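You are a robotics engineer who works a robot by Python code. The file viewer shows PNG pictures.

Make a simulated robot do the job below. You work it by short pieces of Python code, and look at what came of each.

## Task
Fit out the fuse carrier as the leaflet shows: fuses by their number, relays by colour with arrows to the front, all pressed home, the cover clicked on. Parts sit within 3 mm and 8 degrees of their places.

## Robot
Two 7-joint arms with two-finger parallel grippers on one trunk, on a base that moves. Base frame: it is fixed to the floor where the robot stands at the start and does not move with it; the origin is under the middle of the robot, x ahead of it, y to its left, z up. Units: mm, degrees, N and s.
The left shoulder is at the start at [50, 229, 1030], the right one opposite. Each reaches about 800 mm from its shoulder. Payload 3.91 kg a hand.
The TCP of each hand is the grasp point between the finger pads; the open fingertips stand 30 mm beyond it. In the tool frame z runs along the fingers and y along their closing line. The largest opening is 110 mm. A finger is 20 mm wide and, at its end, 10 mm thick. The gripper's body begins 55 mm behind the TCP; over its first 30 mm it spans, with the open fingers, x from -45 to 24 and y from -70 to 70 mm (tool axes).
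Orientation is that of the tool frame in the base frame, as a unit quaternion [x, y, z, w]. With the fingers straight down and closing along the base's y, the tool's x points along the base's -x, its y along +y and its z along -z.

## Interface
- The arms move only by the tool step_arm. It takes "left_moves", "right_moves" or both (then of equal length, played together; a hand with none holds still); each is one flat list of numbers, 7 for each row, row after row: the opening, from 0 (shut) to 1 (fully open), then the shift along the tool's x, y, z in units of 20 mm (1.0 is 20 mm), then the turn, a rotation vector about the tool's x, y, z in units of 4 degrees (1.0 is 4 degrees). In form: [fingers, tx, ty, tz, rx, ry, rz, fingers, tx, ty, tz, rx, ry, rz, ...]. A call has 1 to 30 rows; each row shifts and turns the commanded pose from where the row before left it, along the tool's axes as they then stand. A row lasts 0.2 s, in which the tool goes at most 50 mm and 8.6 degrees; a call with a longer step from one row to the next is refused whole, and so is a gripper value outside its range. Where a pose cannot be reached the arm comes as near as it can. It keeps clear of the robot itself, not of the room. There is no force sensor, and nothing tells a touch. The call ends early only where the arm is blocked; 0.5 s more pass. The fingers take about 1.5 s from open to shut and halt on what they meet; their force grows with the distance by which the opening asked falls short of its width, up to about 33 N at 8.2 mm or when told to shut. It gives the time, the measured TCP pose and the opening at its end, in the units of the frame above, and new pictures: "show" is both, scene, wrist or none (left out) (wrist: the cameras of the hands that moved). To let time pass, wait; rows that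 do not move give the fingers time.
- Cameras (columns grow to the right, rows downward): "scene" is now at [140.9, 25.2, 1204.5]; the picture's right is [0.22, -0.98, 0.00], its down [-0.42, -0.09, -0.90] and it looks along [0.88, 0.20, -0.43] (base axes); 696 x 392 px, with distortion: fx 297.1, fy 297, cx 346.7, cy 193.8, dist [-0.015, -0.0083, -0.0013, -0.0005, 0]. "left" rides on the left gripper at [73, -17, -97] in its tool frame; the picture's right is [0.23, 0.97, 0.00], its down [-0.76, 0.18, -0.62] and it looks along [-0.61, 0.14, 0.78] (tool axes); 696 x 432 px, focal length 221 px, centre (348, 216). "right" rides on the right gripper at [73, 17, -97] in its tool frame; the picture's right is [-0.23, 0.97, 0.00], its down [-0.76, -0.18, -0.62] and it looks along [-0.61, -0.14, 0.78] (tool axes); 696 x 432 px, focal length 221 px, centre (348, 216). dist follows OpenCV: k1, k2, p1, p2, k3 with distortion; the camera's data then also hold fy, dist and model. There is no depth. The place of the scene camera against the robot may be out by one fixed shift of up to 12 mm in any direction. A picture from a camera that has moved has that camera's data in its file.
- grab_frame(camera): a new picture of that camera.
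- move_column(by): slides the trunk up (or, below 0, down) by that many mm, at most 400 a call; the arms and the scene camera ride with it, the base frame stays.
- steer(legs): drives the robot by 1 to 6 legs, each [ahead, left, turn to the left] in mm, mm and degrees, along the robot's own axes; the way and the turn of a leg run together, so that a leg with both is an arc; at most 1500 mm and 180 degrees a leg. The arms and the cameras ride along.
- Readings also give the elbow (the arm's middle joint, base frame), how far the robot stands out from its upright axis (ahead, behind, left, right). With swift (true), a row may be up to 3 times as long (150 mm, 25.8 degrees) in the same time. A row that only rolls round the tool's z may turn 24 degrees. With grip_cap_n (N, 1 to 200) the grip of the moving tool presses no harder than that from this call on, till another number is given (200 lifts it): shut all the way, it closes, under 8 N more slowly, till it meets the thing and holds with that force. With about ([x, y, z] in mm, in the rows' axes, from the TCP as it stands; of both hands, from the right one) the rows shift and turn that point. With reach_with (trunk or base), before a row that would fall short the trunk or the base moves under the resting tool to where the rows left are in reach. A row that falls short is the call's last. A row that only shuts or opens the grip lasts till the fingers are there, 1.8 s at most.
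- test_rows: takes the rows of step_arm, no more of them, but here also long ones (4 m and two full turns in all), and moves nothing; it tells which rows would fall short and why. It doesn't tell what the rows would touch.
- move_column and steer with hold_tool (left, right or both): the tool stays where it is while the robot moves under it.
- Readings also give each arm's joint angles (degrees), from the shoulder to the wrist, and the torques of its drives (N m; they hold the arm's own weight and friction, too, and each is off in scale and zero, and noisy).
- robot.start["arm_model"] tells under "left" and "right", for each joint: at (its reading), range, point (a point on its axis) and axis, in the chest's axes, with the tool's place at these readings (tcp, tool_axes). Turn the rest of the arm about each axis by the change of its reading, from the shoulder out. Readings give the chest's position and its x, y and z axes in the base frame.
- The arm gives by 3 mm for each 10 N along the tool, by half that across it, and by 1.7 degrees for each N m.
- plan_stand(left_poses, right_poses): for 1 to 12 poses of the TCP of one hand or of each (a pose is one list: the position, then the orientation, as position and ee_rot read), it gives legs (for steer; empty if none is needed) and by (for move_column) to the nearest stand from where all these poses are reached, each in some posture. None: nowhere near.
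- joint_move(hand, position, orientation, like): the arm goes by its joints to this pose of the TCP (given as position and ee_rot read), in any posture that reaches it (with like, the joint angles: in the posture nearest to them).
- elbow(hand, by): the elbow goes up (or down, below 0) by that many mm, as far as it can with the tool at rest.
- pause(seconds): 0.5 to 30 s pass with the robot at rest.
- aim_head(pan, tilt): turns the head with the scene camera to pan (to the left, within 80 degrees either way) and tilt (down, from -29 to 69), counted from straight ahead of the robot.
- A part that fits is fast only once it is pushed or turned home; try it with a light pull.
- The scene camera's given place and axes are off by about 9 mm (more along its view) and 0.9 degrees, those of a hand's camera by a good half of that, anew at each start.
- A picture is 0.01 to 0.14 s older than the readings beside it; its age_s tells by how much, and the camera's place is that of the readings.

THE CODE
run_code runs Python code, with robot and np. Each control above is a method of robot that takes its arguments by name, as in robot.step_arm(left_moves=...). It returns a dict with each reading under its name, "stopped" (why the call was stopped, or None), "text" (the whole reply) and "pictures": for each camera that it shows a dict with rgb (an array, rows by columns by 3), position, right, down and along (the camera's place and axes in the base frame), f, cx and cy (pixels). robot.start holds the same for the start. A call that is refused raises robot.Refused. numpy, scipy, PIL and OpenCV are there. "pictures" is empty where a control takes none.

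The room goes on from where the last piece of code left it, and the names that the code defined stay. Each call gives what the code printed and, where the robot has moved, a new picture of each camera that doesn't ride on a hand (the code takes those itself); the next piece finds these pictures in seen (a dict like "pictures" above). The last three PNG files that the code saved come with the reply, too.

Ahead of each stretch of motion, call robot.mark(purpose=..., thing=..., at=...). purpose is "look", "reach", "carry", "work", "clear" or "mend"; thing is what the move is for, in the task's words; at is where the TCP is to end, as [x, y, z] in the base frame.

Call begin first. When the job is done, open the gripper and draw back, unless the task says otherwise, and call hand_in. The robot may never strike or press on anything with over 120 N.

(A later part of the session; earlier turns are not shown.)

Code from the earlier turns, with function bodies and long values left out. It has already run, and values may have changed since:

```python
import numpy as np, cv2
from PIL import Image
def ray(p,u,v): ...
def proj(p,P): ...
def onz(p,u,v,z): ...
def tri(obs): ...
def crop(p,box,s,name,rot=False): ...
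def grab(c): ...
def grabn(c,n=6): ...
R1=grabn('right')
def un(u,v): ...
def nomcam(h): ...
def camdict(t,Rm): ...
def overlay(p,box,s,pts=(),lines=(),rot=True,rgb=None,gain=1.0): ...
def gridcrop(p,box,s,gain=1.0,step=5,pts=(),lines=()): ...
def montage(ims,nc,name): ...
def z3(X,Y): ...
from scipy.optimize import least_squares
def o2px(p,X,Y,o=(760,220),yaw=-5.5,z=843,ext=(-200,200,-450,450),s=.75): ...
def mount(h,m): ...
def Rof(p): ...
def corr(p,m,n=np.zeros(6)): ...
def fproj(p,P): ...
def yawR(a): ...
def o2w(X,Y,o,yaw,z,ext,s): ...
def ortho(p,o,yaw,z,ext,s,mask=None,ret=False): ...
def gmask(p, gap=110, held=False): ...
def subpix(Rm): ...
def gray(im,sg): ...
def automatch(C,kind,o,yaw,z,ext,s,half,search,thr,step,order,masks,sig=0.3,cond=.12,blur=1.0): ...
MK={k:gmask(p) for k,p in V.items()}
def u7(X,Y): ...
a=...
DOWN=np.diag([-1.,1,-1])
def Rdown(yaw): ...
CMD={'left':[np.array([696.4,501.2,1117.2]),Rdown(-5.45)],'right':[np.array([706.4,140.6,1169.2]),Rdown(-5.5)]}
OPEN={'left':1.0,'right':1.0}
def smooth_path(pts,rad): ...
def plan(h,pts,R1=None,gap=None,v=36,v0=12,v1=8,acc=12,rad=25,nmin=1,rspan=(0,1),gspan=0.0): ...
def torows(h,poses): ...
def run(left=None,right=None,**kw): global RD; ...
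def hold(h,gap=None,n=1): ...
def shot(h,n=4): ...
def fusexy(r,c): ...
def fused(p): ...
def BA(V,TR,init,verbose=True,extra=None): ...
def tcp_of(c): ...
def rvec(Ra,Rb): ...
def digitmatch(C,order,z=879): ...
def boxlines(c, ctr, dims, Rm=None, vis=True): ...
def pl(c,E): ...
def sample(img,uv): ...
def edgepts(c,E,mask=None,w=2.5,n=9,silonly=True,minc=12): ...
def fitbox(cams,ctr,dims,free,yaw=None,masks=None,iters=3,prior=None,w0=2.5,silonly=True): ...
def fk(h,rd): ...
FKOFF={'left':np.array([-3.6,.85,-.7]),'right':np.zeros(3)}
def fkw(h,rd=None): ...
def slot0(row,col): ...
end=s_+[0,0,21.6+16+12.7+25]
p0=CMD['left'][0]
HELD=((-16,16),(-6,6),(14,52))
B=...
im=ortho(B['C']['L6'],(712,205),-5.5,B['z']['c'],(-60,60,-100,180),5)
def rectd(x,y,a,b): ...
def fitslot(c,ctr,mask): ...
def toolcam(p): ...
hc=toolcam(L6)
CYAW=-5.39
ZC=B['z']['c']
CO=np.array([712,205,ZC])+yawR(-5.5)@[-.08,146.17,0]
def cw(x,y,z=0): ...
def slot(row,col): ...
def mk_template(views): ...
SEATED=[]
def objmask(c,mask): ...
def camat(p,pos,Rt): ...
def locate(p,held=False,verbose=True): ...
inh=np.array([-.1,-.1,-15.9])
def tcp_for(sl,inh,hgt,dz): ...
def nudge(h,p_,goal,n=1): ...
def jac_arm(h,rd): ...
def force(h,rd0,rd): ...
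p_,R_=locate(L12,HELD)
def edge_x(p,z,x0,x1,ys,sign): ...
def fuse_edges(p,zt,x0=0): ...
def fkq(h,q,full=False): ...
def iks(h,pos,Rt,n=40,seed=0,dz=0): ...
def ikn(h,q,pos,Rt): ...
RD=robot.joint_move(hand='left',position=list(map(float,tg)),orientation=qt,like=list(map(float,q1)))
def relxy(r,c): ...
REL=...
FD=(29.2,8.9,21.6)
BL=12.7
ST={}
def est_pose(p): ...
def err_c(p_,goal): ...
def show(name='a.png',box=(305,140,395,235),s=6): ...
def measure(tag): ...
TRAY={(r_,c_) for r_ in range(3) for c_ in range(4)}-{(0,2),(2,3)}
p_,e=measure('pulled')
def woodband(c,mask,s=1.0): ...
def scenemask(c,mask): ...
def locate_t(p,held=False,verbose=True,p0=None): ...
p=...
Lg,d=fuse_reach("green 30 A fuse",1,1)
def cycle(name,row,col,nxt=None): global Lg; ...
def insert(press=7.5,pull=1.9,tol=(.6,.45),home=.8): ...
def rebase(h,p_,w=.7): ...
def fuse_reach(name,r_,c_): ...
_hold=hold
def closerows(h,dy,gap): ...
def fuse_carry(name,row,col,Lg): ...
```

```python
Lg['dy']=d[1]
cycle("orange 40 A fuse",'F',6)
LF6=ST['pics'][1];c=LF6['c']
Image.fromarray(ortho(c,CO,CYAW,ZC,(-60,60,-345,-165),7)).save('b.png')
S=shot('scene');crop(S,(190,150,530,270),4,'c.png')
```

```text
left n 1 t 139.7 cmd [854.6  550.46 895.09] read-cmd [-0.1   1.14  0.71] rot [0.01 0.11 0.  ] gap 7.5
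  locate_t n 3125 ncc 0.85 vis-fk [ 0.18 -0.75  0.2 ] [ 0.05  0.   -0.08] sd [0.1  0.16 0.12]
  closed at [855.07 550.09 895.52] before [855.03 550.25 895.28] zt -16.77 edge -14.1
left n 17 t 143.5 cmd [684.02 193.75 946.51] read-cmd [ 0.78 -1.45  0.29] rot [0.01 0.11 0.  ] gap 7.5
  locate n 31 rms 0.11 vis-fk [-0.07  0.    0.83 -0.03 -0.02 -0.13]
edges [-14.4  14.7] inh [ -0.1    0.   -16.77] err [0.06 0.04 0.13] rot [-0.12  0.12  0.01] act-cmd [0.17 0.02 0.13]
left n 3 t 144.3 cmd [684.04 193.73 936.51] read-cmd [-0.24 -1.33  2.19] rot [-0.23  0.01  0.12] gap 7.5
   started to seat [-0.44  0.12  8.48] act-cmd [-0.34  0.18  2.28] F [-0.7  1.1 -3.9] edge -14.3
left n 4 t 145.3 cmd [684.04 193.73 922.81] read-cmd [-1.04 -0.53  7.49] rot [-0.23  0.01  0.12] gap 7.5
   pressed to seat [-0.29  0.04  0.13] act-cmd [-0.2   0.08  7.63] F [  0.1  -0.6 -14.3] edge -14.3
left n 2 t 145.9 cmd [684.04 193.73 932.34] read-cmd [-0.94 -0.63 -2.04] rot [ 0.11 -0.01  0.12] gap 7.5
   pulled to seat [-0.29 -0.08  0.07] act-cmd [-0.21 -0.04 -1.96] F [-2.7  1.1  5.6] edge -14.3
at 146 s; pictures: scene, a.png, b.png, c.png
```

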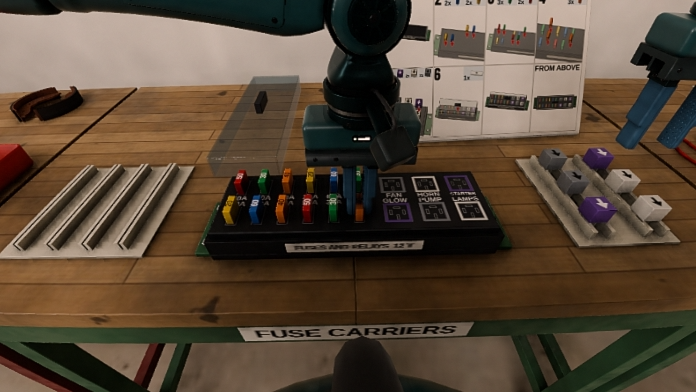

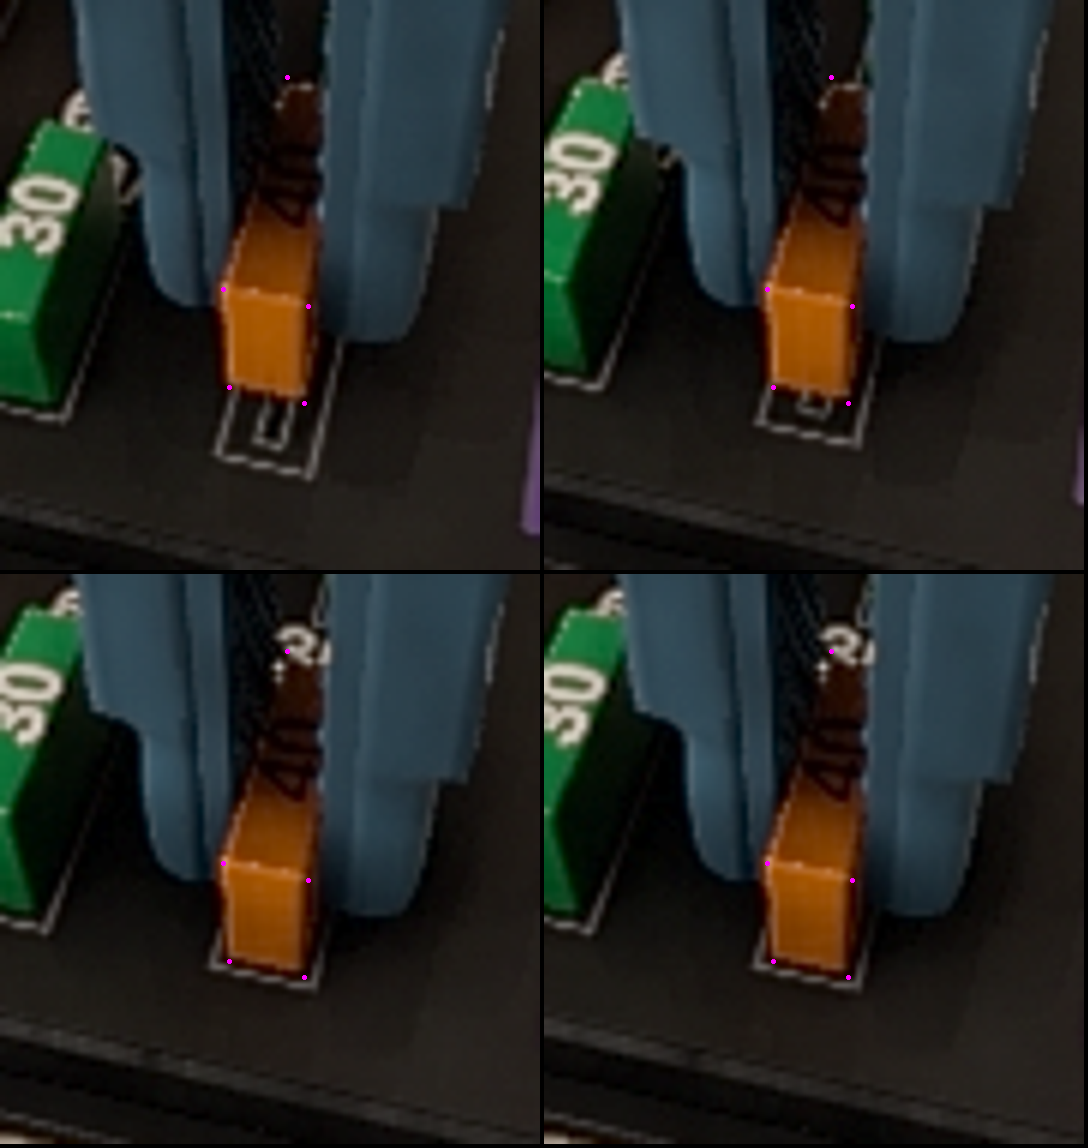

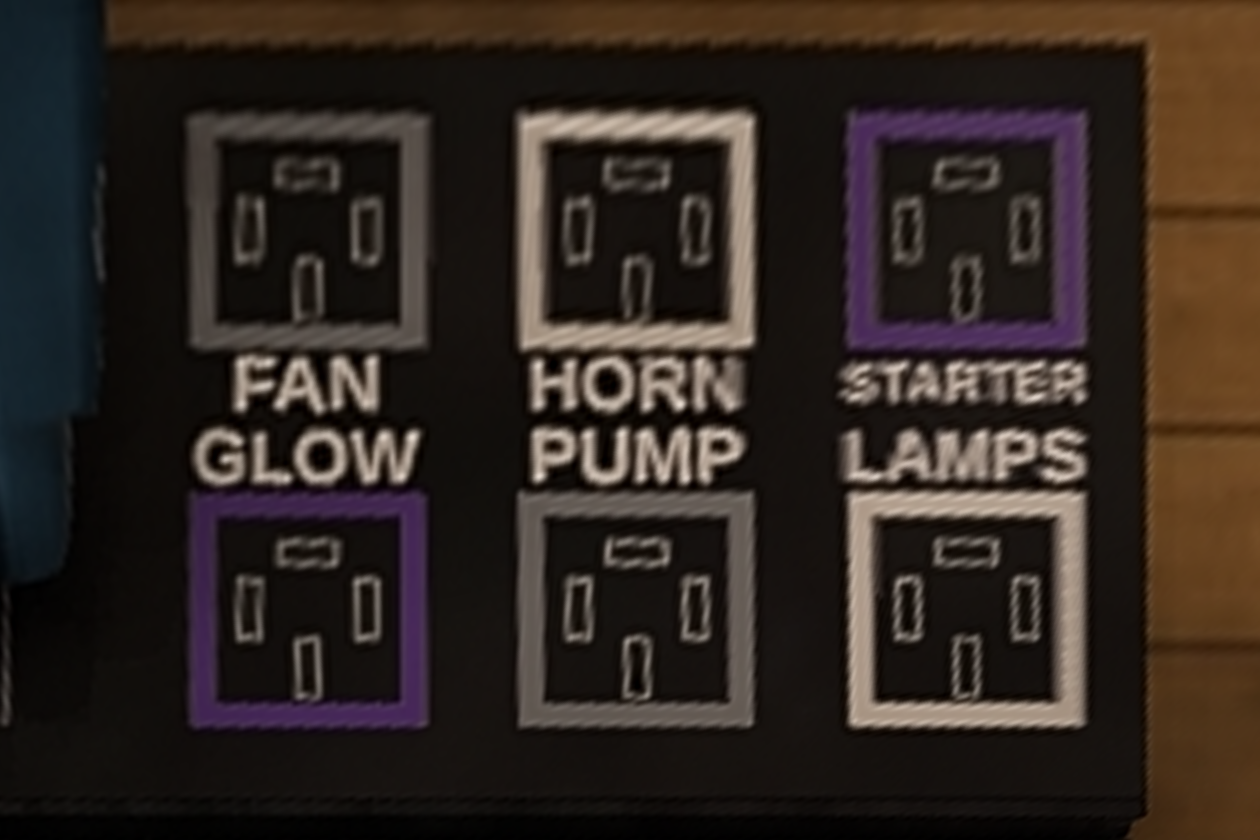

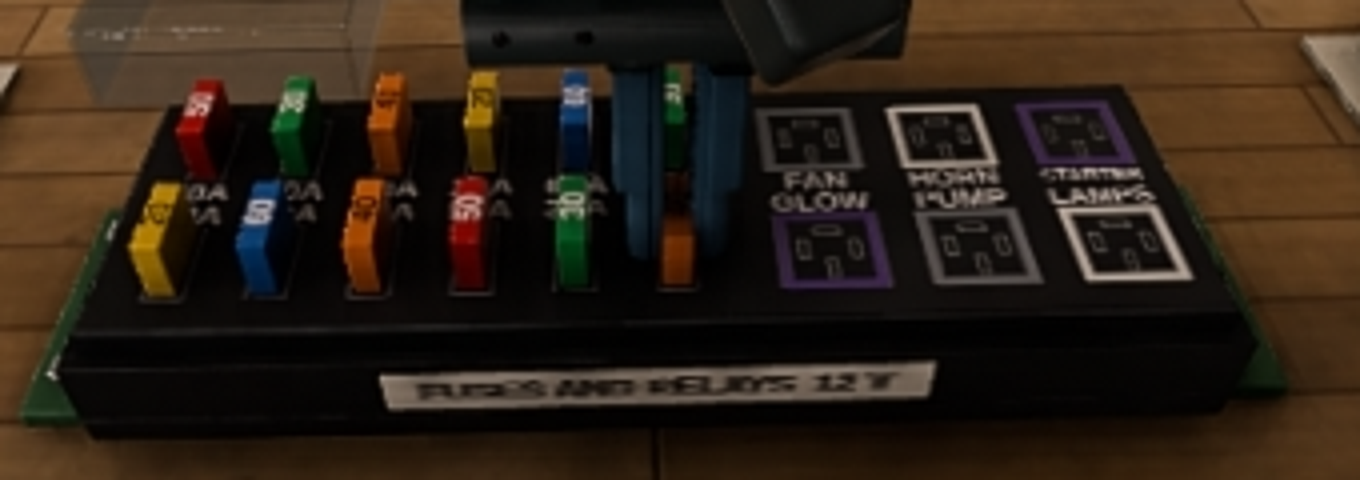

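```python
def sock(row,col): return cw(27.0 if row=='B' else -27.0,-209.0-47*(col-1))
TPL=mk_template([(B['C'][k],MK[k],1) for k in('L6','L2','L1','R1')]+[(LF6['c'],objmask(LF6['c'],gmask(LF6,7.5,HELD)),1)])
FKOFF['right']=np.zeros(3);FKOFF['right']=tcp_of(B['C']['R1'])[0]-fkw('right',R1['rd'])[0];print(FKOFF, rvec(tcp_of(B['C']['R1'])[1],fkw('right',R1['rd'])[1]))
R3=fused(shot('right'));print(locate(R3)[0],locate_t(R3)[0],CMD['right'][0]);locate(R3)
cs=[B['C']['R1'],R3['c'],B['C']['S2']];ms=[MK['R1'],gmask(R3,41.6),MK['S2']]
for k in REL:
    x,e,n=fitbox(cs,np.r_[REL[k],882.5],(27,27,25),[0,1,2,3,4,5,6],masks=ms,yaw=CYAW);print(k,x,round(e,2),n,yawR(CYAW).T@(x[:3]-CO))
ims=[Image.fromarray(ortho(c,(725,-180),CYAW,882.5,(-95,95,-75,75),4)) for c in cs[1:]]
montage(ims,2,'a.png')
```

```text
{'left': array([-3.6 ,  0.85, -0.7 ]), 'right': array([-3.37,  1.93, -0.95])} [0.03 0.03 0.02]
  locate n 24 rms 0.09 vis-fk [-0.05 -0.78  1.    0.06  0.03  0.02]
  locate_t n 18038 ncc 0.92 vis-fk [-0.04 -0.4   0.83] [0.09 0.03 0.03] sd [0.06 0.06 0.03]
[ 668.68 -137.99 1009.83] [ 668.69 -137.61 1009.66] [ 668. -138. 1010.]
  locate n 24 rms 0.09 vis-fk [-0.05 -0.78  1.    0.06  0.03  0.02]
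(0, 0) [ 670.09 -139.81  880.37   27.32   27.28   25.14   -5.22] 0.16 101 [  -9.53 -493.39  -11.57]
(0, 1) [ 662.29 -219.87  881.06   27.53   28.14   23.57   -5.3 ] 0.24 105 [  -9.78 -573.83  -10.88]
(1, 0) [ 730.01 -145.15  880.83   27.07   26.62   25.59   -4.95] 0.23 80 [  50.62 -493.08  -11.1 ]
(1, 1) [ 721.78 -224.68  881.68   27.6    26.61   23.51   -5.63] 0.07 60 [  49.89 -573.03  -10.25]
(2, 0) [ 790.06 -151.4   880.41   26.68   27.56   25.02   -6.01] 0.16 68 [ 110.99 -493.66  -11.53]
(2, 1) [ 781.58 -230.31  881.28   26.27   27.43   24.94   -5.55] 0.14 51 [ 109.96 -573.02  -10.65]
at 146 s; pictures: a.png
```

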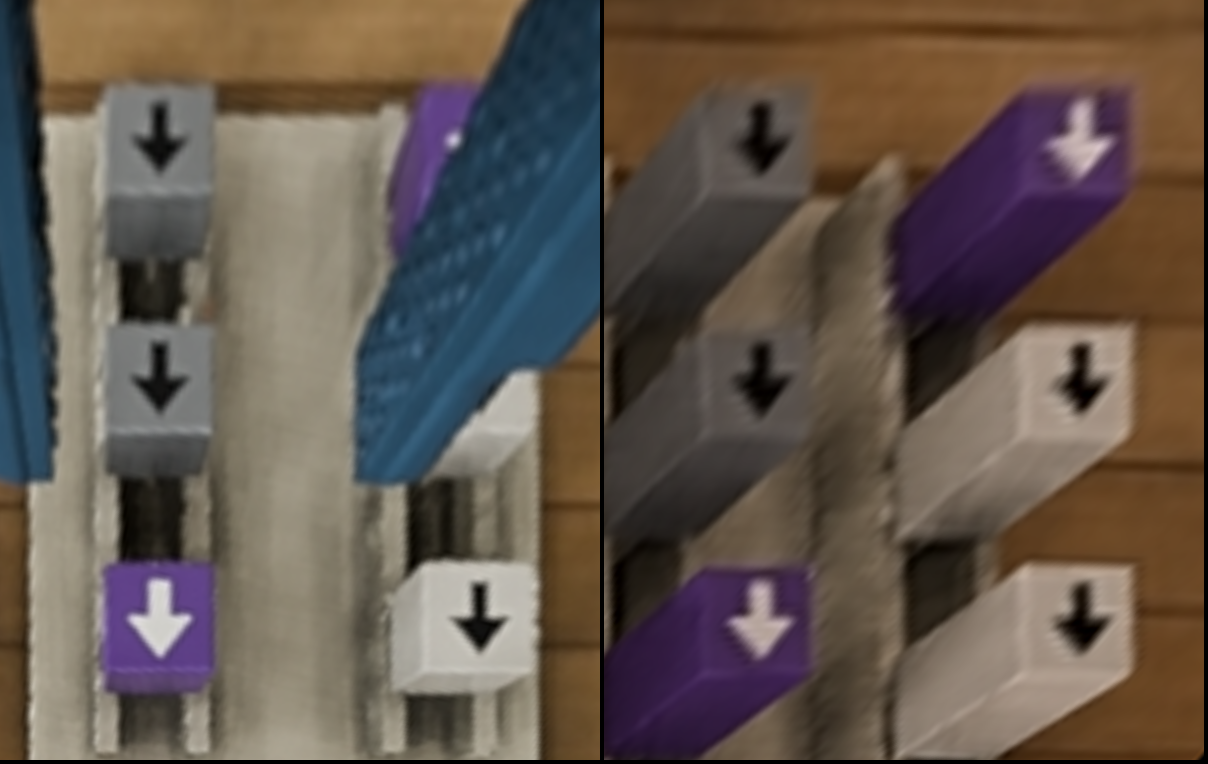

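```python
RDM=(27.2,27.2,25.0);RZ=880.9
def relxy(r_,c_): 
    q=cw(-9.8+60*r_,-493.2-80*c_);q[2]=RZ;return q
c0=CMD['left'][0].copy()
robot.mark(purpose="clear",thing="orange 40 A fuse",at=list(c0))
run(hold('left',20))
rebase('right',R3['pose'][0],.7)
g=relxy(0,0)+[0,0,16];robot.mark(purpose="reach",thing="purple relay",at=list(g))
pl_=plan('left',[[c0[0],c0[1],975],[860,375,1030]],v=40,v0=11,v1=5,acc=9,rad=20,gap=30,gspan=.3)
pr=plan('right',[g+[0,0,50],g],v=26,v0=9,v1=2.5,acc=6,nmin=len(pl_))
print(robot.test_rows(left_moves=torows('left',pl_+[pl_[-1]]*(len(pr)-len(pl_))),right_moves=torows('right',pr))['text'])
run(pl_,pr)
Rg=fused(shot('right'));pe=locate_t(Rg)[0];c=Rg['c'];print('tcp-goal',pe-g)
x,er,n=fitbox([c],relxy(0,0),RDM,[0,1,6],yaw=CYAW);print(x,err_c(x[:3],pe),er,n)
L=[]
for k in REL: L+=pl(c,boxlines(c,relxy(*k),RDM,yawR(CYAW)))
overlay(Rg,(230,110,440,260),6,lines=L).save('g.png')
LC1=fused(shot('left',8));print(locate_t(LC1)[0]);crop(LC1,(0,0,696,432),2,'a.png',True)
```

```text
left n 1 t 146.5 cmd [684.04 193.73 932.34] read-cmd [-1.24  0.07  2.56] rot [ 0.11 -0.12  0.12] gap 19.9
every row is in reach
left n 12 t 149.4 cmd [ 860.  375. 1030.] read-cmd [-0.9  0.   1.9] rot [-0.01 -0.11  0.12] gap 29.7
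right n 12 t 149.4 cmd [ 669.84 -139.59  896.9 ] read-cmd [-0.04  0.69 -0.1 ] rot [ 0.    0.   -0.11] gap 41.6
  locate_t n 8377 ncc 0.92 vis-fk [-0.48 -0.44  1.4 ] [0.19 0.17 0.06] sd [0.05 0.08 0.09]
tcp-goal [0.3  0.75 0.01]
[ 670.18 -139.28  880.9    27.2    27.2    25.     -4.67] [  0.07  -0.43 -16.01] 0.21571921749329426 50
  locate_t n 28200 ncc 0.78 vis-fk [-0.06 -0.05  0.84] [-0.06 -0.   -0.02] sd [0.07 0.09 0.07]
[ 859.91  375.31 1030.62]
at 149 s; pictures: scene, g.png, a.png
```

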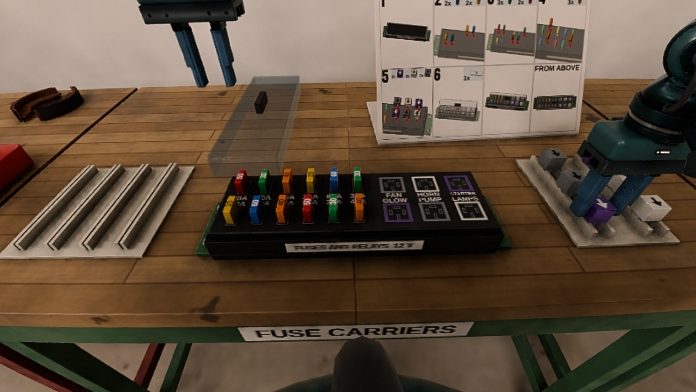

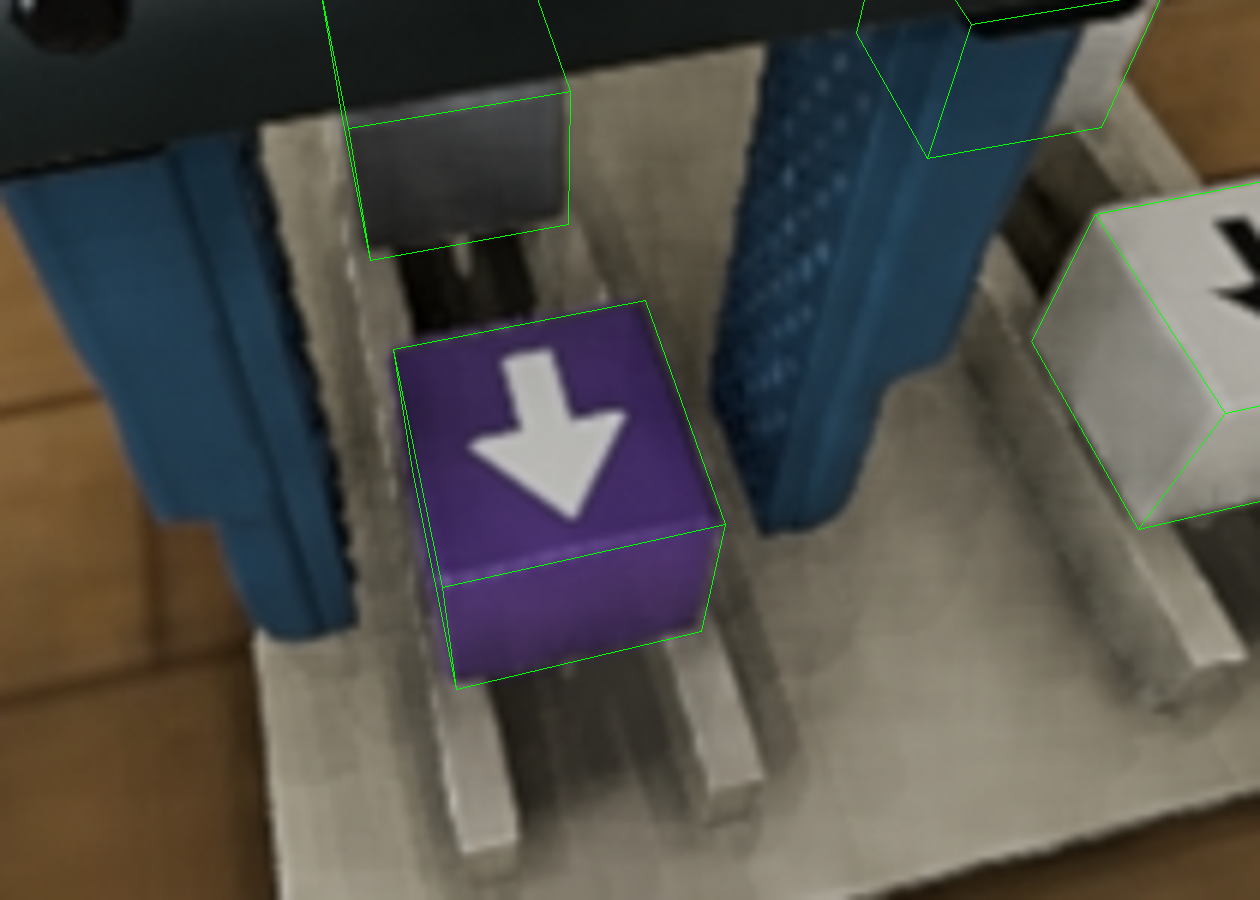

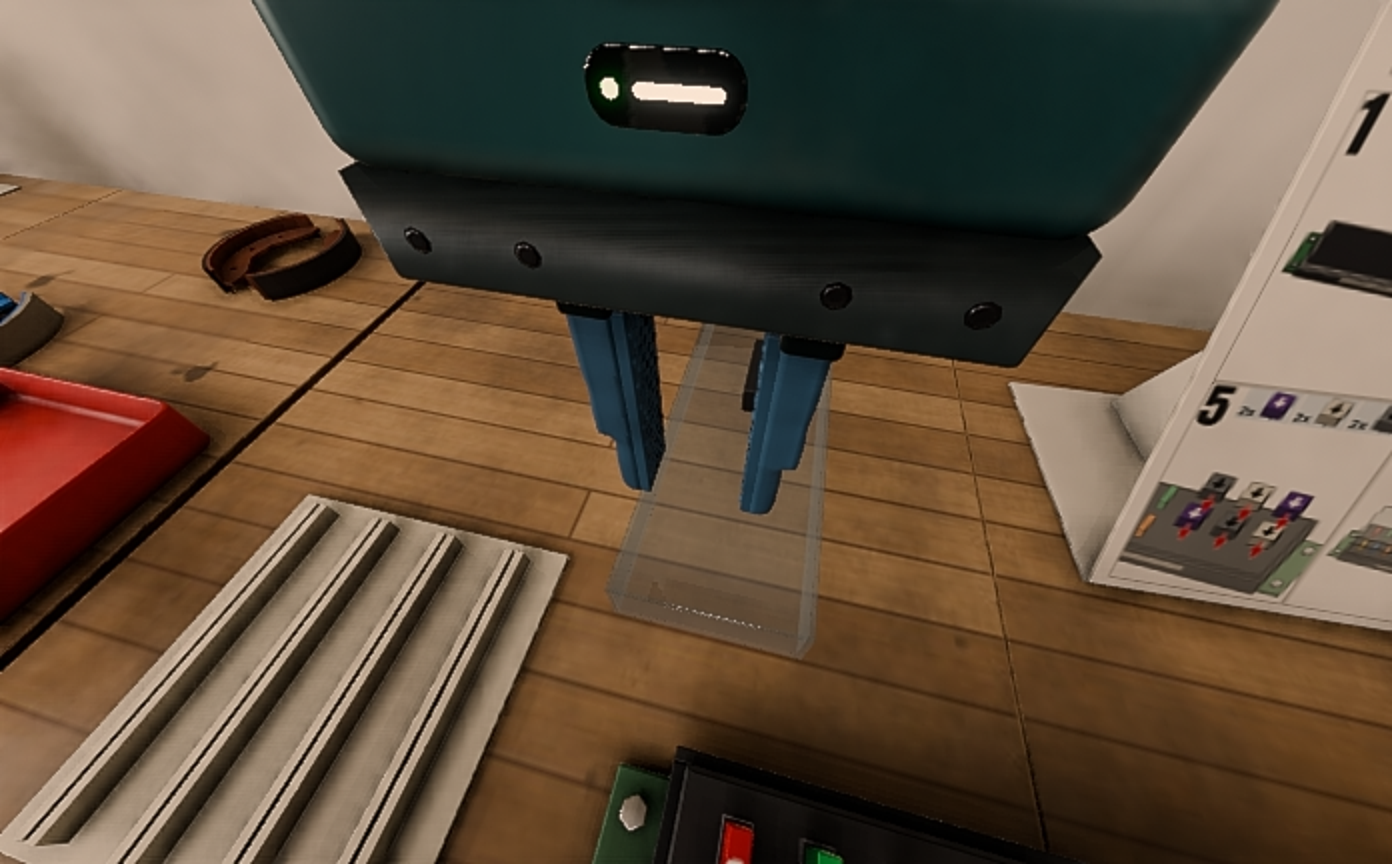

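```python
RHELD=((-16,16),(-16,16),(14,56));RBL=12.0
def arrow_xy(p,zt):
    # place of the arrow on the relay's top, in the hand frame
    hc=toolcam(p);ext=(-12.5,12.5,-9.5,9.5);s=8
    im=ortho(hc,(0,0),0,zt,ext,s);g=cv2.cvtColor(im,cv2.COLOR_RGB2GRAY).astype(np.float32)
    X,Y=np.meshgrid(np.arange(g.shape[1]),np.arange(g.shape[0]));x=ext[1]-Y/s;y=ext[3]-X/s
    def mod(q):
        a=np.radians(q[2]);u=(x-q[0])*np.cos(a)+(y-q[1])*np.sin(a);v=-(x-q[0])*np.sin(a)+(y-q[1])*np.cos(a)
        top,neck,tip,hw,sw=ARW;v=np.abs(v)
        d1=np.maximum.reduce([u-top,v-sw,neck-1-u]);n=np.hypot(hw,neck-tip);d2=np.maximum(u-neck,(v*(neck-tip)-(u-tip)*hw)/n)
        return 1/(1+np.exp(np.minimum(d1,d2)/q[3]))
    def res(q):
        m=mod(q).ravel();A=np.stack([np.ones_like(m),x.ravel(),y.ravel(),m,m*x.ravel()],1);return A@np.linalg.lstsq(A,g.ravel(),rcond=None)[0]-g.ravel()
    s_=least_squares(res,[0,0,0,.35],loss='soft_l1',f_scale=8);return s_.x,np.median(np.abs(s_.fun)),im
ARW=[10.0,0,-10,7.8,2.6]
def relay_close(dy=0):
    run(closerows('right',dy,33),grip_cap_n=200);assert 23<RD['right_finger_gap']<29
    Rc=fused(shot('right'));pc=locate_t(Rc,RHELD)[0];return Rc,RZ-pc[2]
Rc,zt=relay_close();print(zt,Rc['pose'][0])
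a,e,im=arrow_xy(Rc,zt);print(a,e)
sl=sock('F',1);inh=np.array([0,0,zt]);end=tcp_for(sl,inh,25,RBL+8);p0=CMD['right'][0]
robot.mark(purpose="carry",thing="purple relay",at=list(tcp_for(sl,inh,25,0)))
run(right=plan('right',[[p0[0],p0[1],988],[end[0],end[1],988],end],Rdown(CYAW),v=40,v0=11,v1=2.5,acc=7.5,rad=[45,19]))
p=fused(shot('right'));p_,R_=locate(p,RHELD);print('act-cmd',p_-CMD['right'][0],rvec(R_,Rdown(CYAW)))
a2,e,im2=arrow_xy(p,zt);print(a2,e)
hc=toolcam(p);x,er,n=fitbox([hc],[0,0,zt],RDM,[0,1,3,4,6],yaw=0);print(x,er,n)
overlay(p,(280,115,420,245),8,gain=1.4,lines=pl(hc,boxlines(hc,[0,0,zt],RDM,np.eye(3)))).save('a.png')
Image.fromarray(np.hstack([im,im2])).resize((912,600)).save('b.png')
S=shot('scene');gridcrop(S,(360,165,440,230),12,1.6).save('c.png');Rp=p
```

```text
Traceback (most recent call last):
  File "code57", line 20, in <module>
    Rc,zt=relay_close();print(zt,Rc['pose'][0])
          ~~~~~~~~~~~^^
  File "code57", line 18, in relay_close
    run(closerows('right',dy,33),grip_cap_n=200);assert 23<RD['right_finger_gap']<29
    ~~~^^^^^^^^^^^^^^^^^^^^^^^^^^^^^^^^^^^^^^^^^
  File "code15", line 41, in run
    RD=robot.step_arm(**{h+'_moves':torows(h,x) for h,x in d.items()},**kw)
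Refused: row 1 steps farther than a row can; nothing moved
at 149 s; pictures: scene
```

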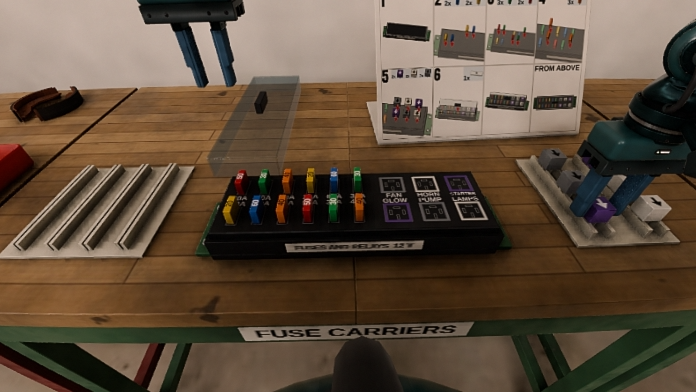

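```python
def go(h,rows,**kw): return run(**{h:rows},**kw)
def insert(press=7.5,pull=1.9,tol=(.6,.45),home=.8):
    h=ST['h'];seat=tcp_for(ST['sl'],ST['inh'],ST['hgt'],0);bl=ST['bl']
    robot.mark(purpose="work",thing=ST['name']+" pressed home",at=list(seat))
    p_=ST['p']['pose'][0];e=err_c(p_,seat)
    if abs(e[0])>tol[0] or abs(e[1])>tol[1]:
        go(h,nudge(h,p_,seat+[0,0,bl+max(2,e[2]-bl-1)]));p_,e=measure('aligned')
        if abs(e[0])>tol[0] or abs(e[1])>tol[1]: raise RuntimeError('not aligned')
    off=(CMD[h][0]-p_)*[1,1,0];base=seat+off
    go(h,[(base+[0,0,bl+d],CMD[h][1],OPEN[h]) for d in(1,-3,-6.5)]);p_,e=measure('started')
    if e[2]>bl-3.0: raise RuntimeError('did not enter')
    go(h,plan(h,[base+[0,0,-press]],v=5,v0=4.5,v1=3.5));p_,e=measure('pressed');zp=e[2]
    if e[2]>home: raise RuntimeError('not home')
    go(h,plan(h,[[base[0],base[1],p_[2]+pull]],v=7,v0=7,v1=3));p_,e=measure('pulled')
    if e[2]-zp>.5: raise RuntimeError('came loose')
    SEATED.append((ST['sl'],ST['dims']))
def relay_close(dy=0):
    go('right',closerows('right',dy,33));assert 23<RD['right_finger_gap']<29
    Rc=fused(shot('right'));pc=locate_t(Rc,RHELD)[0];return Rc,RZ-pc[2]
Rc,zt=relay_close();print(zt,Rc['pose'][0])
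a,e,im=arrow_xy(Rc,zt);print(a,e)
sl=sock('F',1);inh=np.array([0,0,zt]);end=tcp_for(sl,inh,25,RBL+8);p0=CMD['right'][0]
robot.mark(purpose="carry",thing="purple relay",at=list(tcp_for(sl,inh,25,0)))
go('right',plan('right',[[p0[0],p0[1],988],[end[0],end[1],988],end],Rdown(CYAW),v=40,v0=11,v1=2.5,acc=7.5,rad=[45,19]))
p=fused(shot('right'));p_,R_=locate(p,RHELD);print('act-cmd',p_-CMD['right'][0],rvec(R_,Rdown(CYAW)))
a2,e,im2=arrow_xy(p,zt);print(a2,e)
hc=toolcam(p);x,er,n=fitbox([hc],[0,0,zt],RDM,[0,1,3,4,6],yaw=0);print(x,er,n)
overlay(p,(280,115,420,245),8,gain=1.4,lines=pl(hc,boxlines(hc,[0,0,zt],RDM,np.eye(3)))).save('a.png')
Image.fromarray(np.hstack([im,im2])).resize((912,600)).save('b.png')
S=shot('scene');gridcrop(S,(360,165,440,230),12,1.6).save('c.png');Rp=p
```

```text
right n 1 t 150.1 cmd [ 669.84 -139.59  896.9 ] read-cmd [ 0.36  0.59 -0.  ] rot [ 0.    0.   -0.11] gap 26.9
  locate_t n 8635 ncc 0.93 vis-fk [-0.36 -0.15  1.42] [0.18 0.18 0.07] sd [0.05 0.08 0.08]
-16.115067874506735 [ 670.56 -138.97  897.02]
[-0.61 -0.65  0.01  0.23] 4.317128508653539
right n 15 t 153.4 cmd [679.42 144.97 953.05] read-cmd [-0.42  0.93 -0.05] rot [ 0.    0.   -0.11] gap 26.9
  locate n 7 rms 0.08 vis-fk [ 0.   -0.24  0.44 -0.01  0.    0.02]
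act-cmd [-0.52  1.07  0.07] [-0.12 -0.03 -0.19]
[-0.55 -0.66 -0.02  0.23] 4.398760841482709
[ -0.35  -0.43 -16.12  27.84  27.59  25.    -1.17] 0.2509620368140504 52
at 153 s; pictures: scene, a.png, b.png, c.png
```

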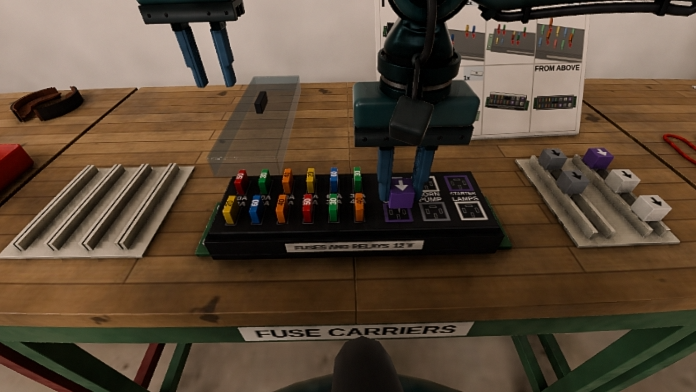

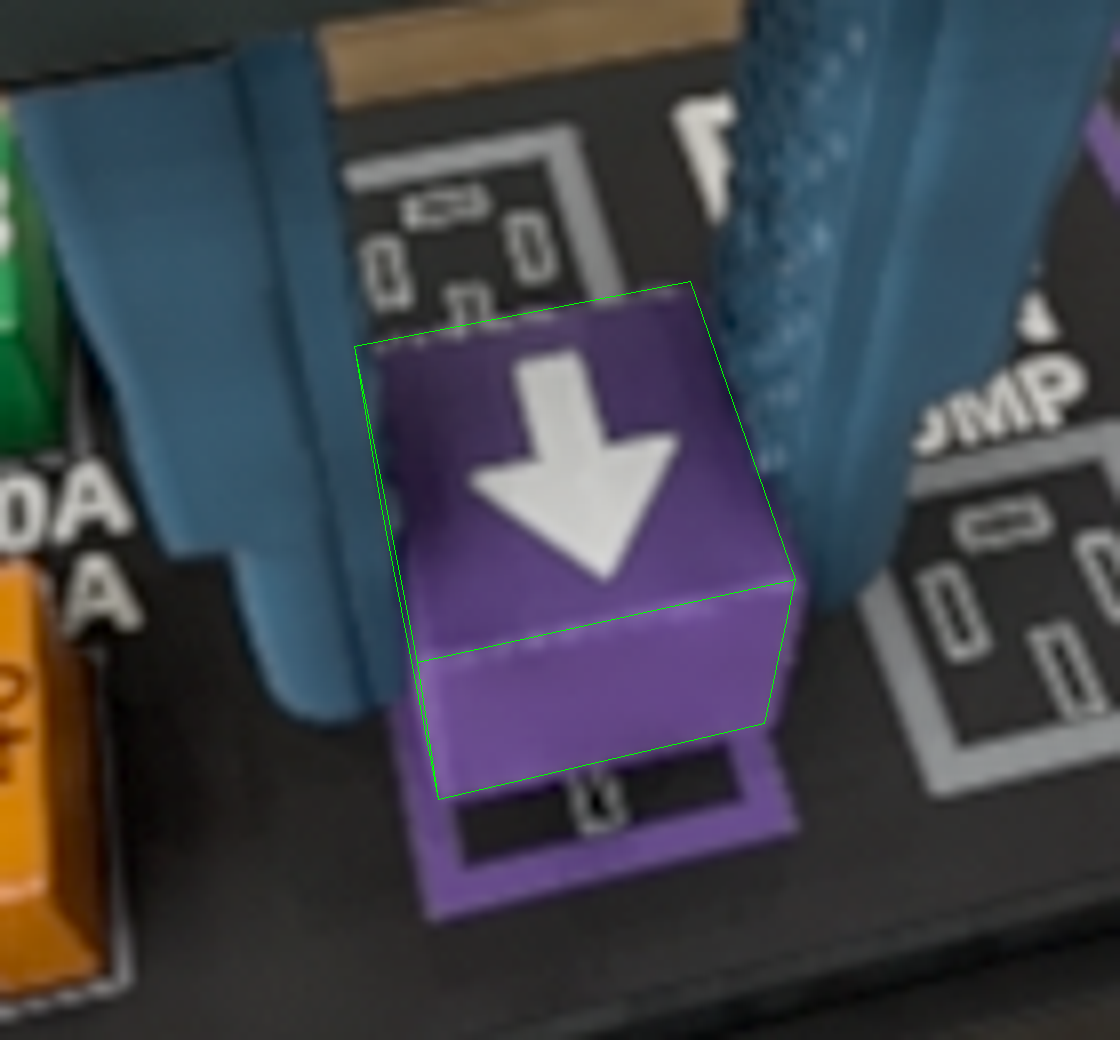

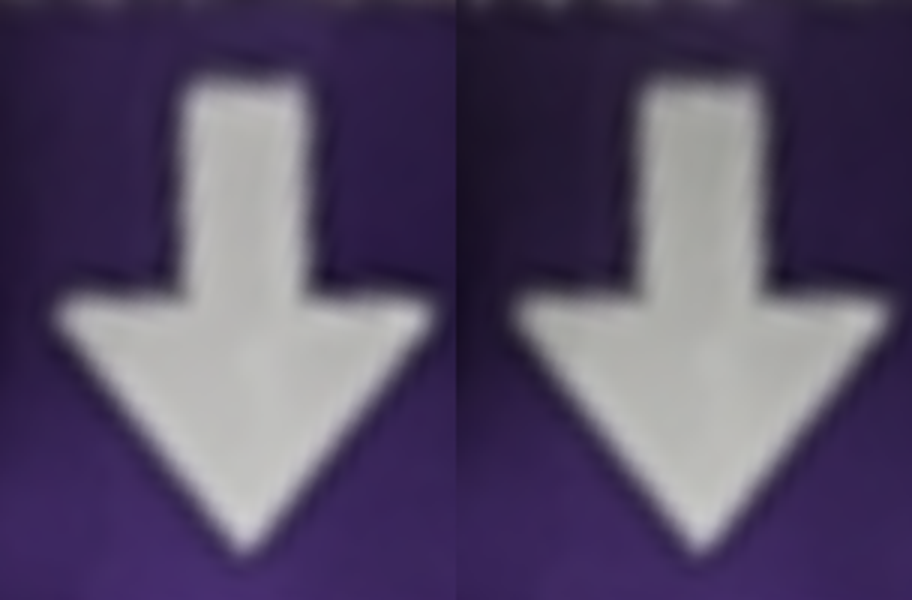

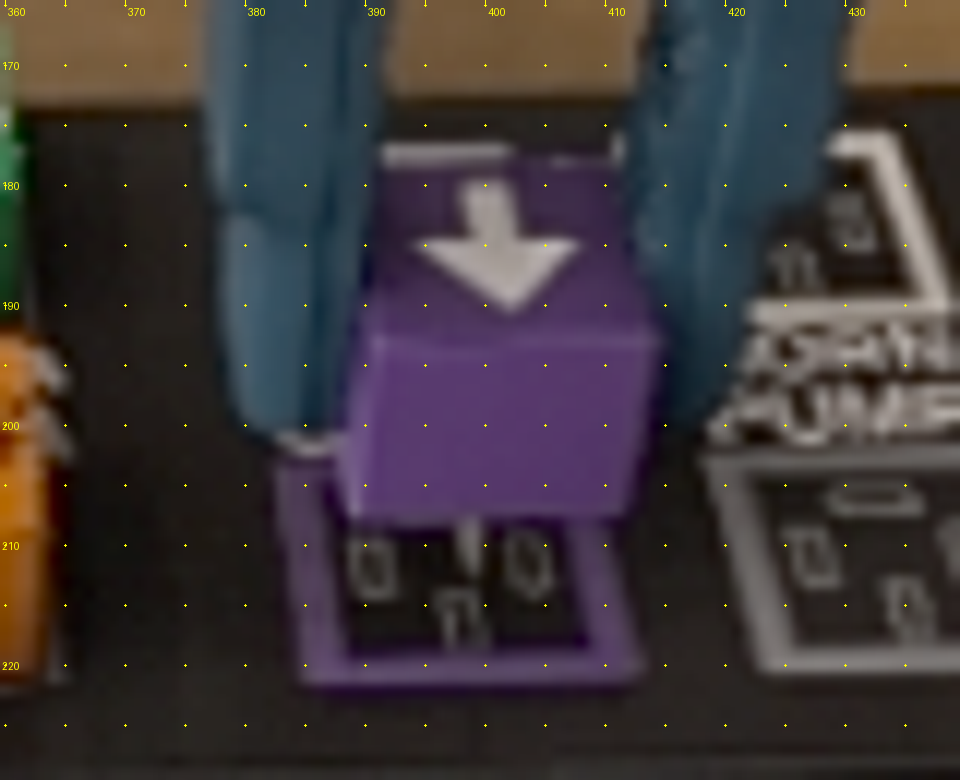

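```python
KP=[(sx*x,-32.*c,8,11) for c in range(6) for sx in(1,-1) for x in(5.3,19,35)]
for c in range(3):
    for sx in(1,-1):
        yc=-209-47*c;xc=27*sx
        KP+=[(xc+a*14,yc+b*14,5,5) for a in(1,-1) for b in(1,-1)]+[(xc+8,yc,4,6),(xc-8,yc,6,4),(xc,yc+8.4,6,4),(xc,yc-8.4,6,4)]+[(5.3*sx,yc+dy,5,6) for dy in(-10,0,10)]
def gmask(p,gap=110,held=False):
    m=np.ones(p['rgb'].shape[:2],np.uint8);m[:2]=0;m[-2:]=0;m[:,:2]=0;m[:,-2:]=0
    if p['cam']=='scene': return m
    c=camdict(*mount(p['cam'],B['M'][p['cam']]))
    def box(x,y,z):
        P=np.array([[a,b,d] for a in x for b in y for d in z],float)
        cv2.fillConvexPoly(m,cv2.convexHull(fproj(c,P).round().astype(np.int32)),0)
    for s in(1,-1):
        box((-11,11),(s*(gap/2-1),s*(gap/2+11.5)),(-50,31));box((-12,12.5),(s*(gap/2-1),s*(gap/2+17)),(-55,11));box((-13,20),(s*(gap/2-8),s*(gap/2+26)),(-70,-42))
    box((-20,26),(-60,60),(-75,-51));box((-30,30),(-64,64),(-100,-72))
    m[330:]=0
    if held is not False: box(*held)
    return m
RHELD=((-15.5,16.5),(-15,15),(15,44))
p_,R_=locate(Rp,RHELD);print(p_,locate_t(dict(Rp),RHELD)[0])
m=objmask(Rp['c'],gmask(Rp,Rp['gap'],RHELD));a=Rp['rgb'].copy();a[m==0]=a[m==0]//2+np.array([90,0,0],np.uint8)
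overlay(Rp,(100,20,600,300),2,rgb=a).save('a.png')
def locate_s(S):
    c0=corr(S,B['M']['scene']);c0['position']=c0['position']+B['x'][18:21];x=np.zeros(6);Tb=cv2.GaussianBlur(TPL,(0,0),2.5)
    return c0
sc=locate_s(S);inh=np.array([-.5,-.6,zt]);top=p_+R_@DOWN@inh
L=pl(sc,boxlines(sc,top,(28,28,25),yawR(CYAW)))+pl(sc,boxlines(sc,top+yawR(CYAW)@[-8.4,0,-25],(6.3,.8,12)))+pl(sc,boxlines(sc,sock('F',1),(34,34,.01)))+pl(sc,boxlines(sc,sock('F',2),(34,34,.01)))
overlay(S,(370,170,440,230),14,lines=L,gain=1.6,rot=False).save('b.png')
print(err_c(p_,tcp_for(sl,inh,25,0)))
```

```text
locate n 22 rms 0.06 vis-fk [ 0.04 -0.27  0.39 -0.03  0.01  0.02]
  locate_t n 8803 ncc 0.89 vis-fk [-0.05 -0.28  0.54] [0.02 0.04 0.03] sd [0.05 0.08 0.12]
[678.93 146.   953.07] [678.84 145.99 953.22]
[-1.09  0.39 20.02]
at 153 s; pictures: a.png, b.png
```

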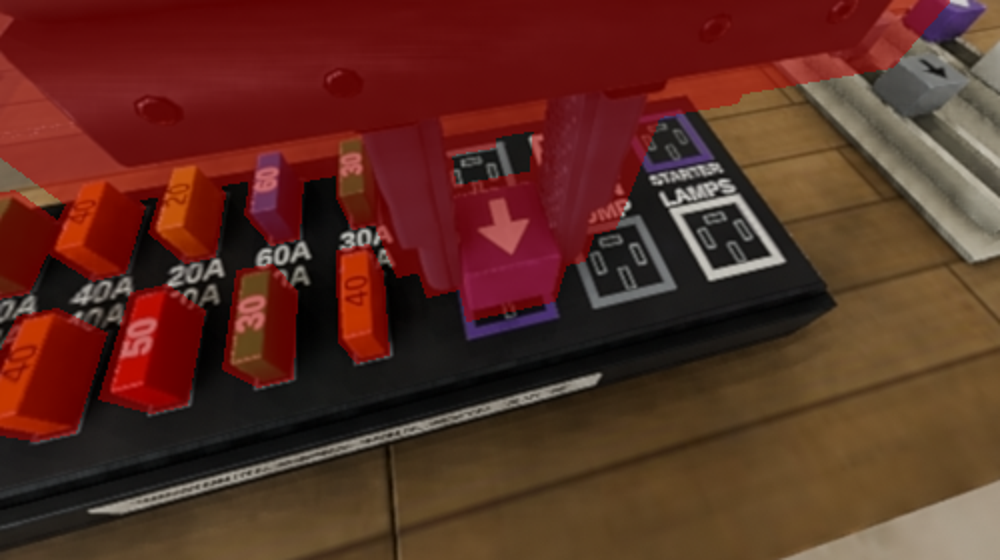

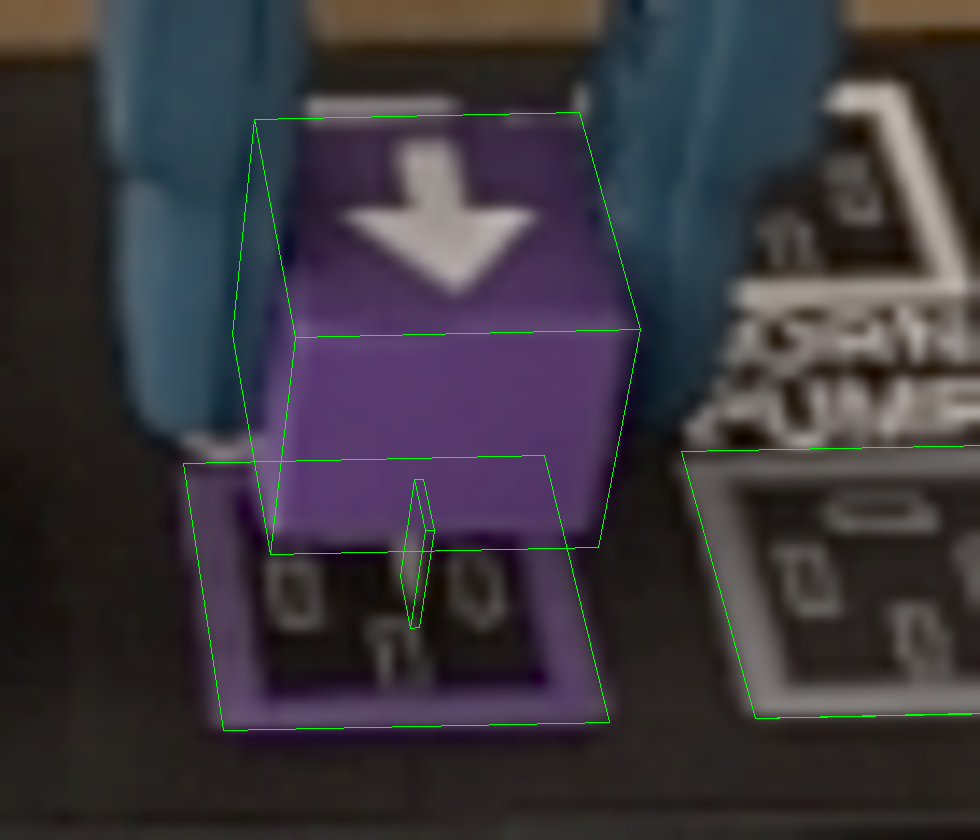

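```python
ST.update(name="purple relay",sl=sl,inh=inh,p=Rp,free=RD,pics=[Rp],h='right',hgt=25.,bl=11.5,held=RHELD,dims=(28,28,25.))
ST['edge']=lambda p:arrow_xy(p,ST['inh'][2])[0][0]
rebase('right',p_,.5)
go('right',nudge('right',p_,tcp_for(sl,inh,25,11.5+2.5),2));p_,e=measure('above')
RBOX=(290,125,410,235)
try: insert(press=9,tol=(.8,.7))
finally: show(box=RBOX,s=5)
```

```text
right n 2 t 154.1 cmd [680.22 145.   947.04] read-cmd [-0.22 -0.5  -0.54] rot [ 0.    0.   -0.11] gap 26.9
   above to seat [ 1.19 -0.59 13.84] act-cmd [ 0.88 -0.17 -0.15] F [-0.1  0.  -0.1] edge -0.56
right n 1 t 154.7 cmd [679.09 145.69 946.7 ] read-cmd [ 0.11 -0.09 -1.  ] rot [ 0.    0.   -0.11] gap 26.9
   aligned to seat [ 0.12  0.36 13.54] act-cmd [ 1.04  0.18 -0.11] F [-0.3 -0.  -0.1] edge -0.56
right n 3 t 155.5 cmd [678.94 145.34 938.05] read-cmd [ 0.36 -1.44  2.65] rot [-0.24 -0.22  0.  ] gap 26.9
   started to seat [ 0.52 -0.02  6.76] act-cmd [1.55 0.11 1.76] F [-1.8  0.4 -4.1] edge -0.57
right n 4 t 156.6 cmd [678.94 145.34 924.05] read-cmd [ 1.06 -0.84  7.55] rot [-0.12 -0.11  0.  ] gap 26.9
   pressed to seat [ 0.47 -0.03 -1.75] act-cmd [1.5  0.1  7.25] F [ -0.3   1.9 -16.8] edge -0.56
right n 2 t 157.1 cmd [678.94 145.34 933.2 ] read-cmd [ 1.16 -0.84 -1.6 ] rot [-0.23 -0.1  -0.11] gap 26.9
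   pulled to seat [ 0.64  0.01 -1.72] act-cmd [ 1.67  0.13 -1.87] F [-1.4 -1.5  5.3] edge -0.56
at 157 s; pictures: scene, a.png
```

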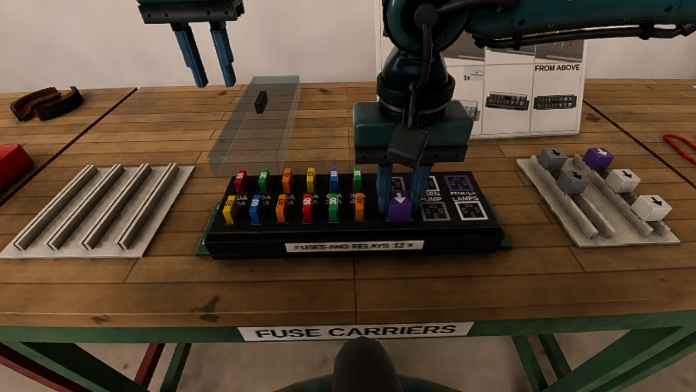

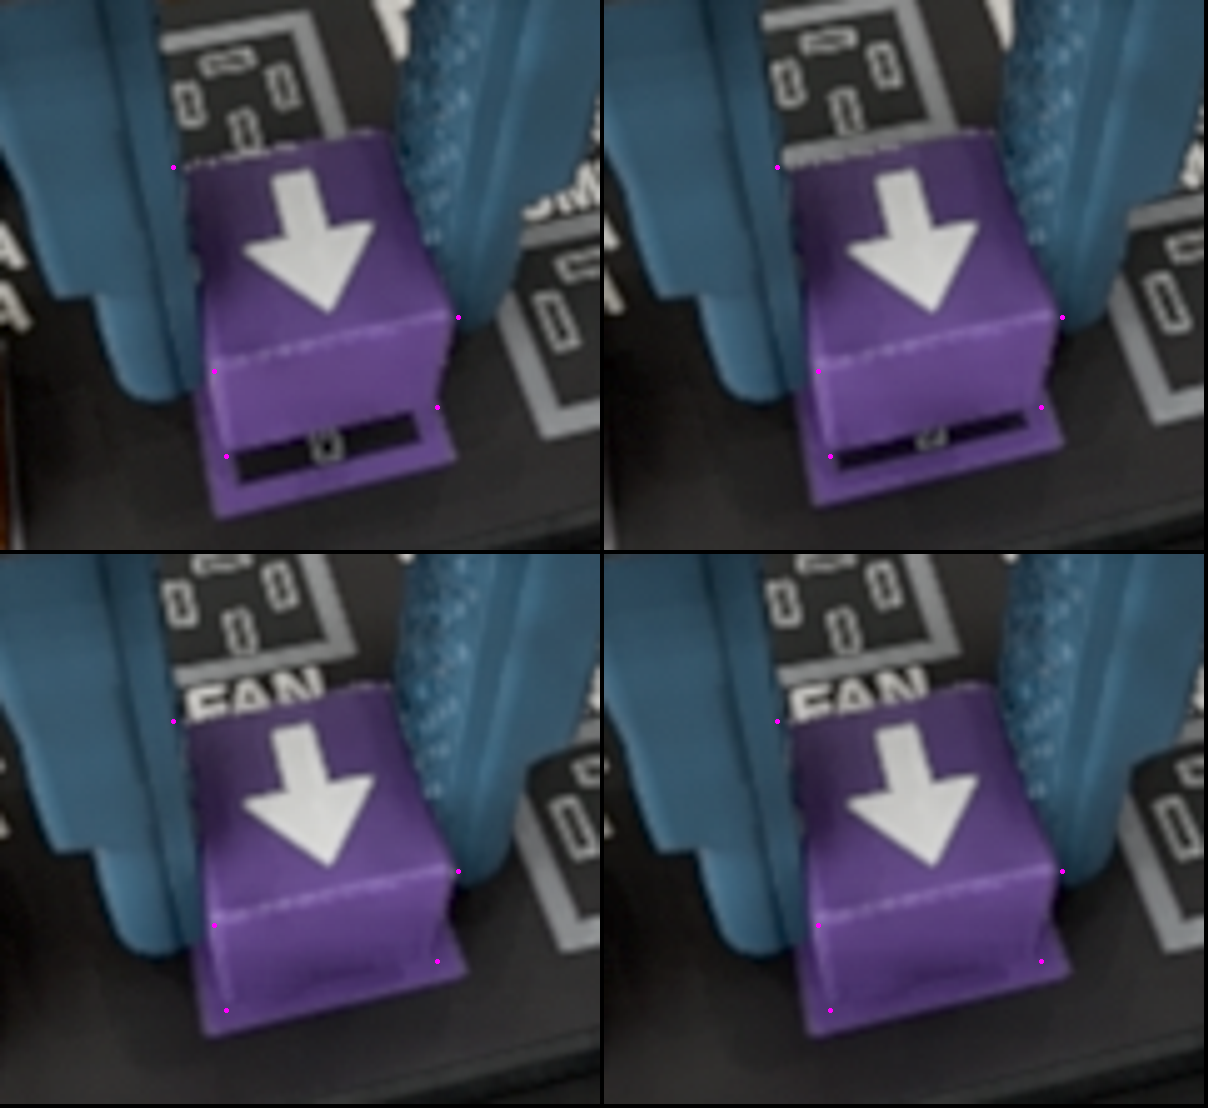

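```python
p=ST['p'];S=shot('scene',8);sc=locate_s(S)
def arrow_in(c,ctr,z):
    q=dict(c);ext=(-12.5,12.5,-9.5,9.5);s=8
    im=ortho(c,ctr,CYAW,z,ext,s);g=cv2.cvtColor(im,cv2.COLOR_RGB2GRAY).astype(np.float32)
    X,Y=np.meshgrid(np.arange(g.shape[1]),np.arange(g.shape[0]));x=ext[1]-Y/s;y=ext[3]-X/s
    def mod(q):
        u=x-q[0];v=np.abs(y-q[1]);top,neck,tip,hw,sw=ARW
        d1=np.maximum.reduce([u-top,v-sw,neck-1-u]);n=np.hypot(hw,neck-tip);d2=np.maximum(u-neck,(v*(neck-tip)-(u-tip)*hw)/n)
        return 1/(1+np.exp(np.minimum(d1,d2)/q[2]))
    def res(q):
        m=mod(q).ravel();A=np.stack([np.ones_like(m),x.ravel(),y.ravel(),m,m*x.ravel()],1);return A@np.linalg.lstsq(A,g.ravel(),rcond=None)[0]-g.ravel()
    q=least_squares(res,[0,0,.5],loss='soft_l1',f_scale=8).x
    return fproj(c,np.r_[ctr[:2],z]+yawR(CYAW)@[q[0],q[1],0])[0]
X,r_=tri([(c,*arrow_in(c,sl,ZC+24)) for c in(p['c'],sc)]);print('arrow vs socket',err_c(X,sl),r_,'in hand',err_c(X,p['pose'][0]))
hh=X[2]-ZC
L=pl(sc,boxlines(sc,sl+[0,0,hh],(28,28,hh),yawR(CYAW)))+pl(sc,boxlines(sc,sock('F',2),(34,34,.01)))
montage([overlay(S,(375,180,435,230),11,lines=L,gain=1.8,rot=False),overlay(S,(375,180,435,230),11,gain=1.8,rot=False),overlay(p,(300,125,395,205),7,gain=1.8,lines=pl(p['c'],boxlines(p['c'],sl+[0,0,hh],(28,28,hh),yawR(CYAW)))),overlay(p,(300,125,395,205),7,gain=1.8)],2,'a.png')
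```

```text
arrow vs socket [-0.53  0.34 25.3 ] [0.1, 0.1] in hand [ -1.67  -0.27 -14.1 ]
at 157 s; pictures: a.png
```

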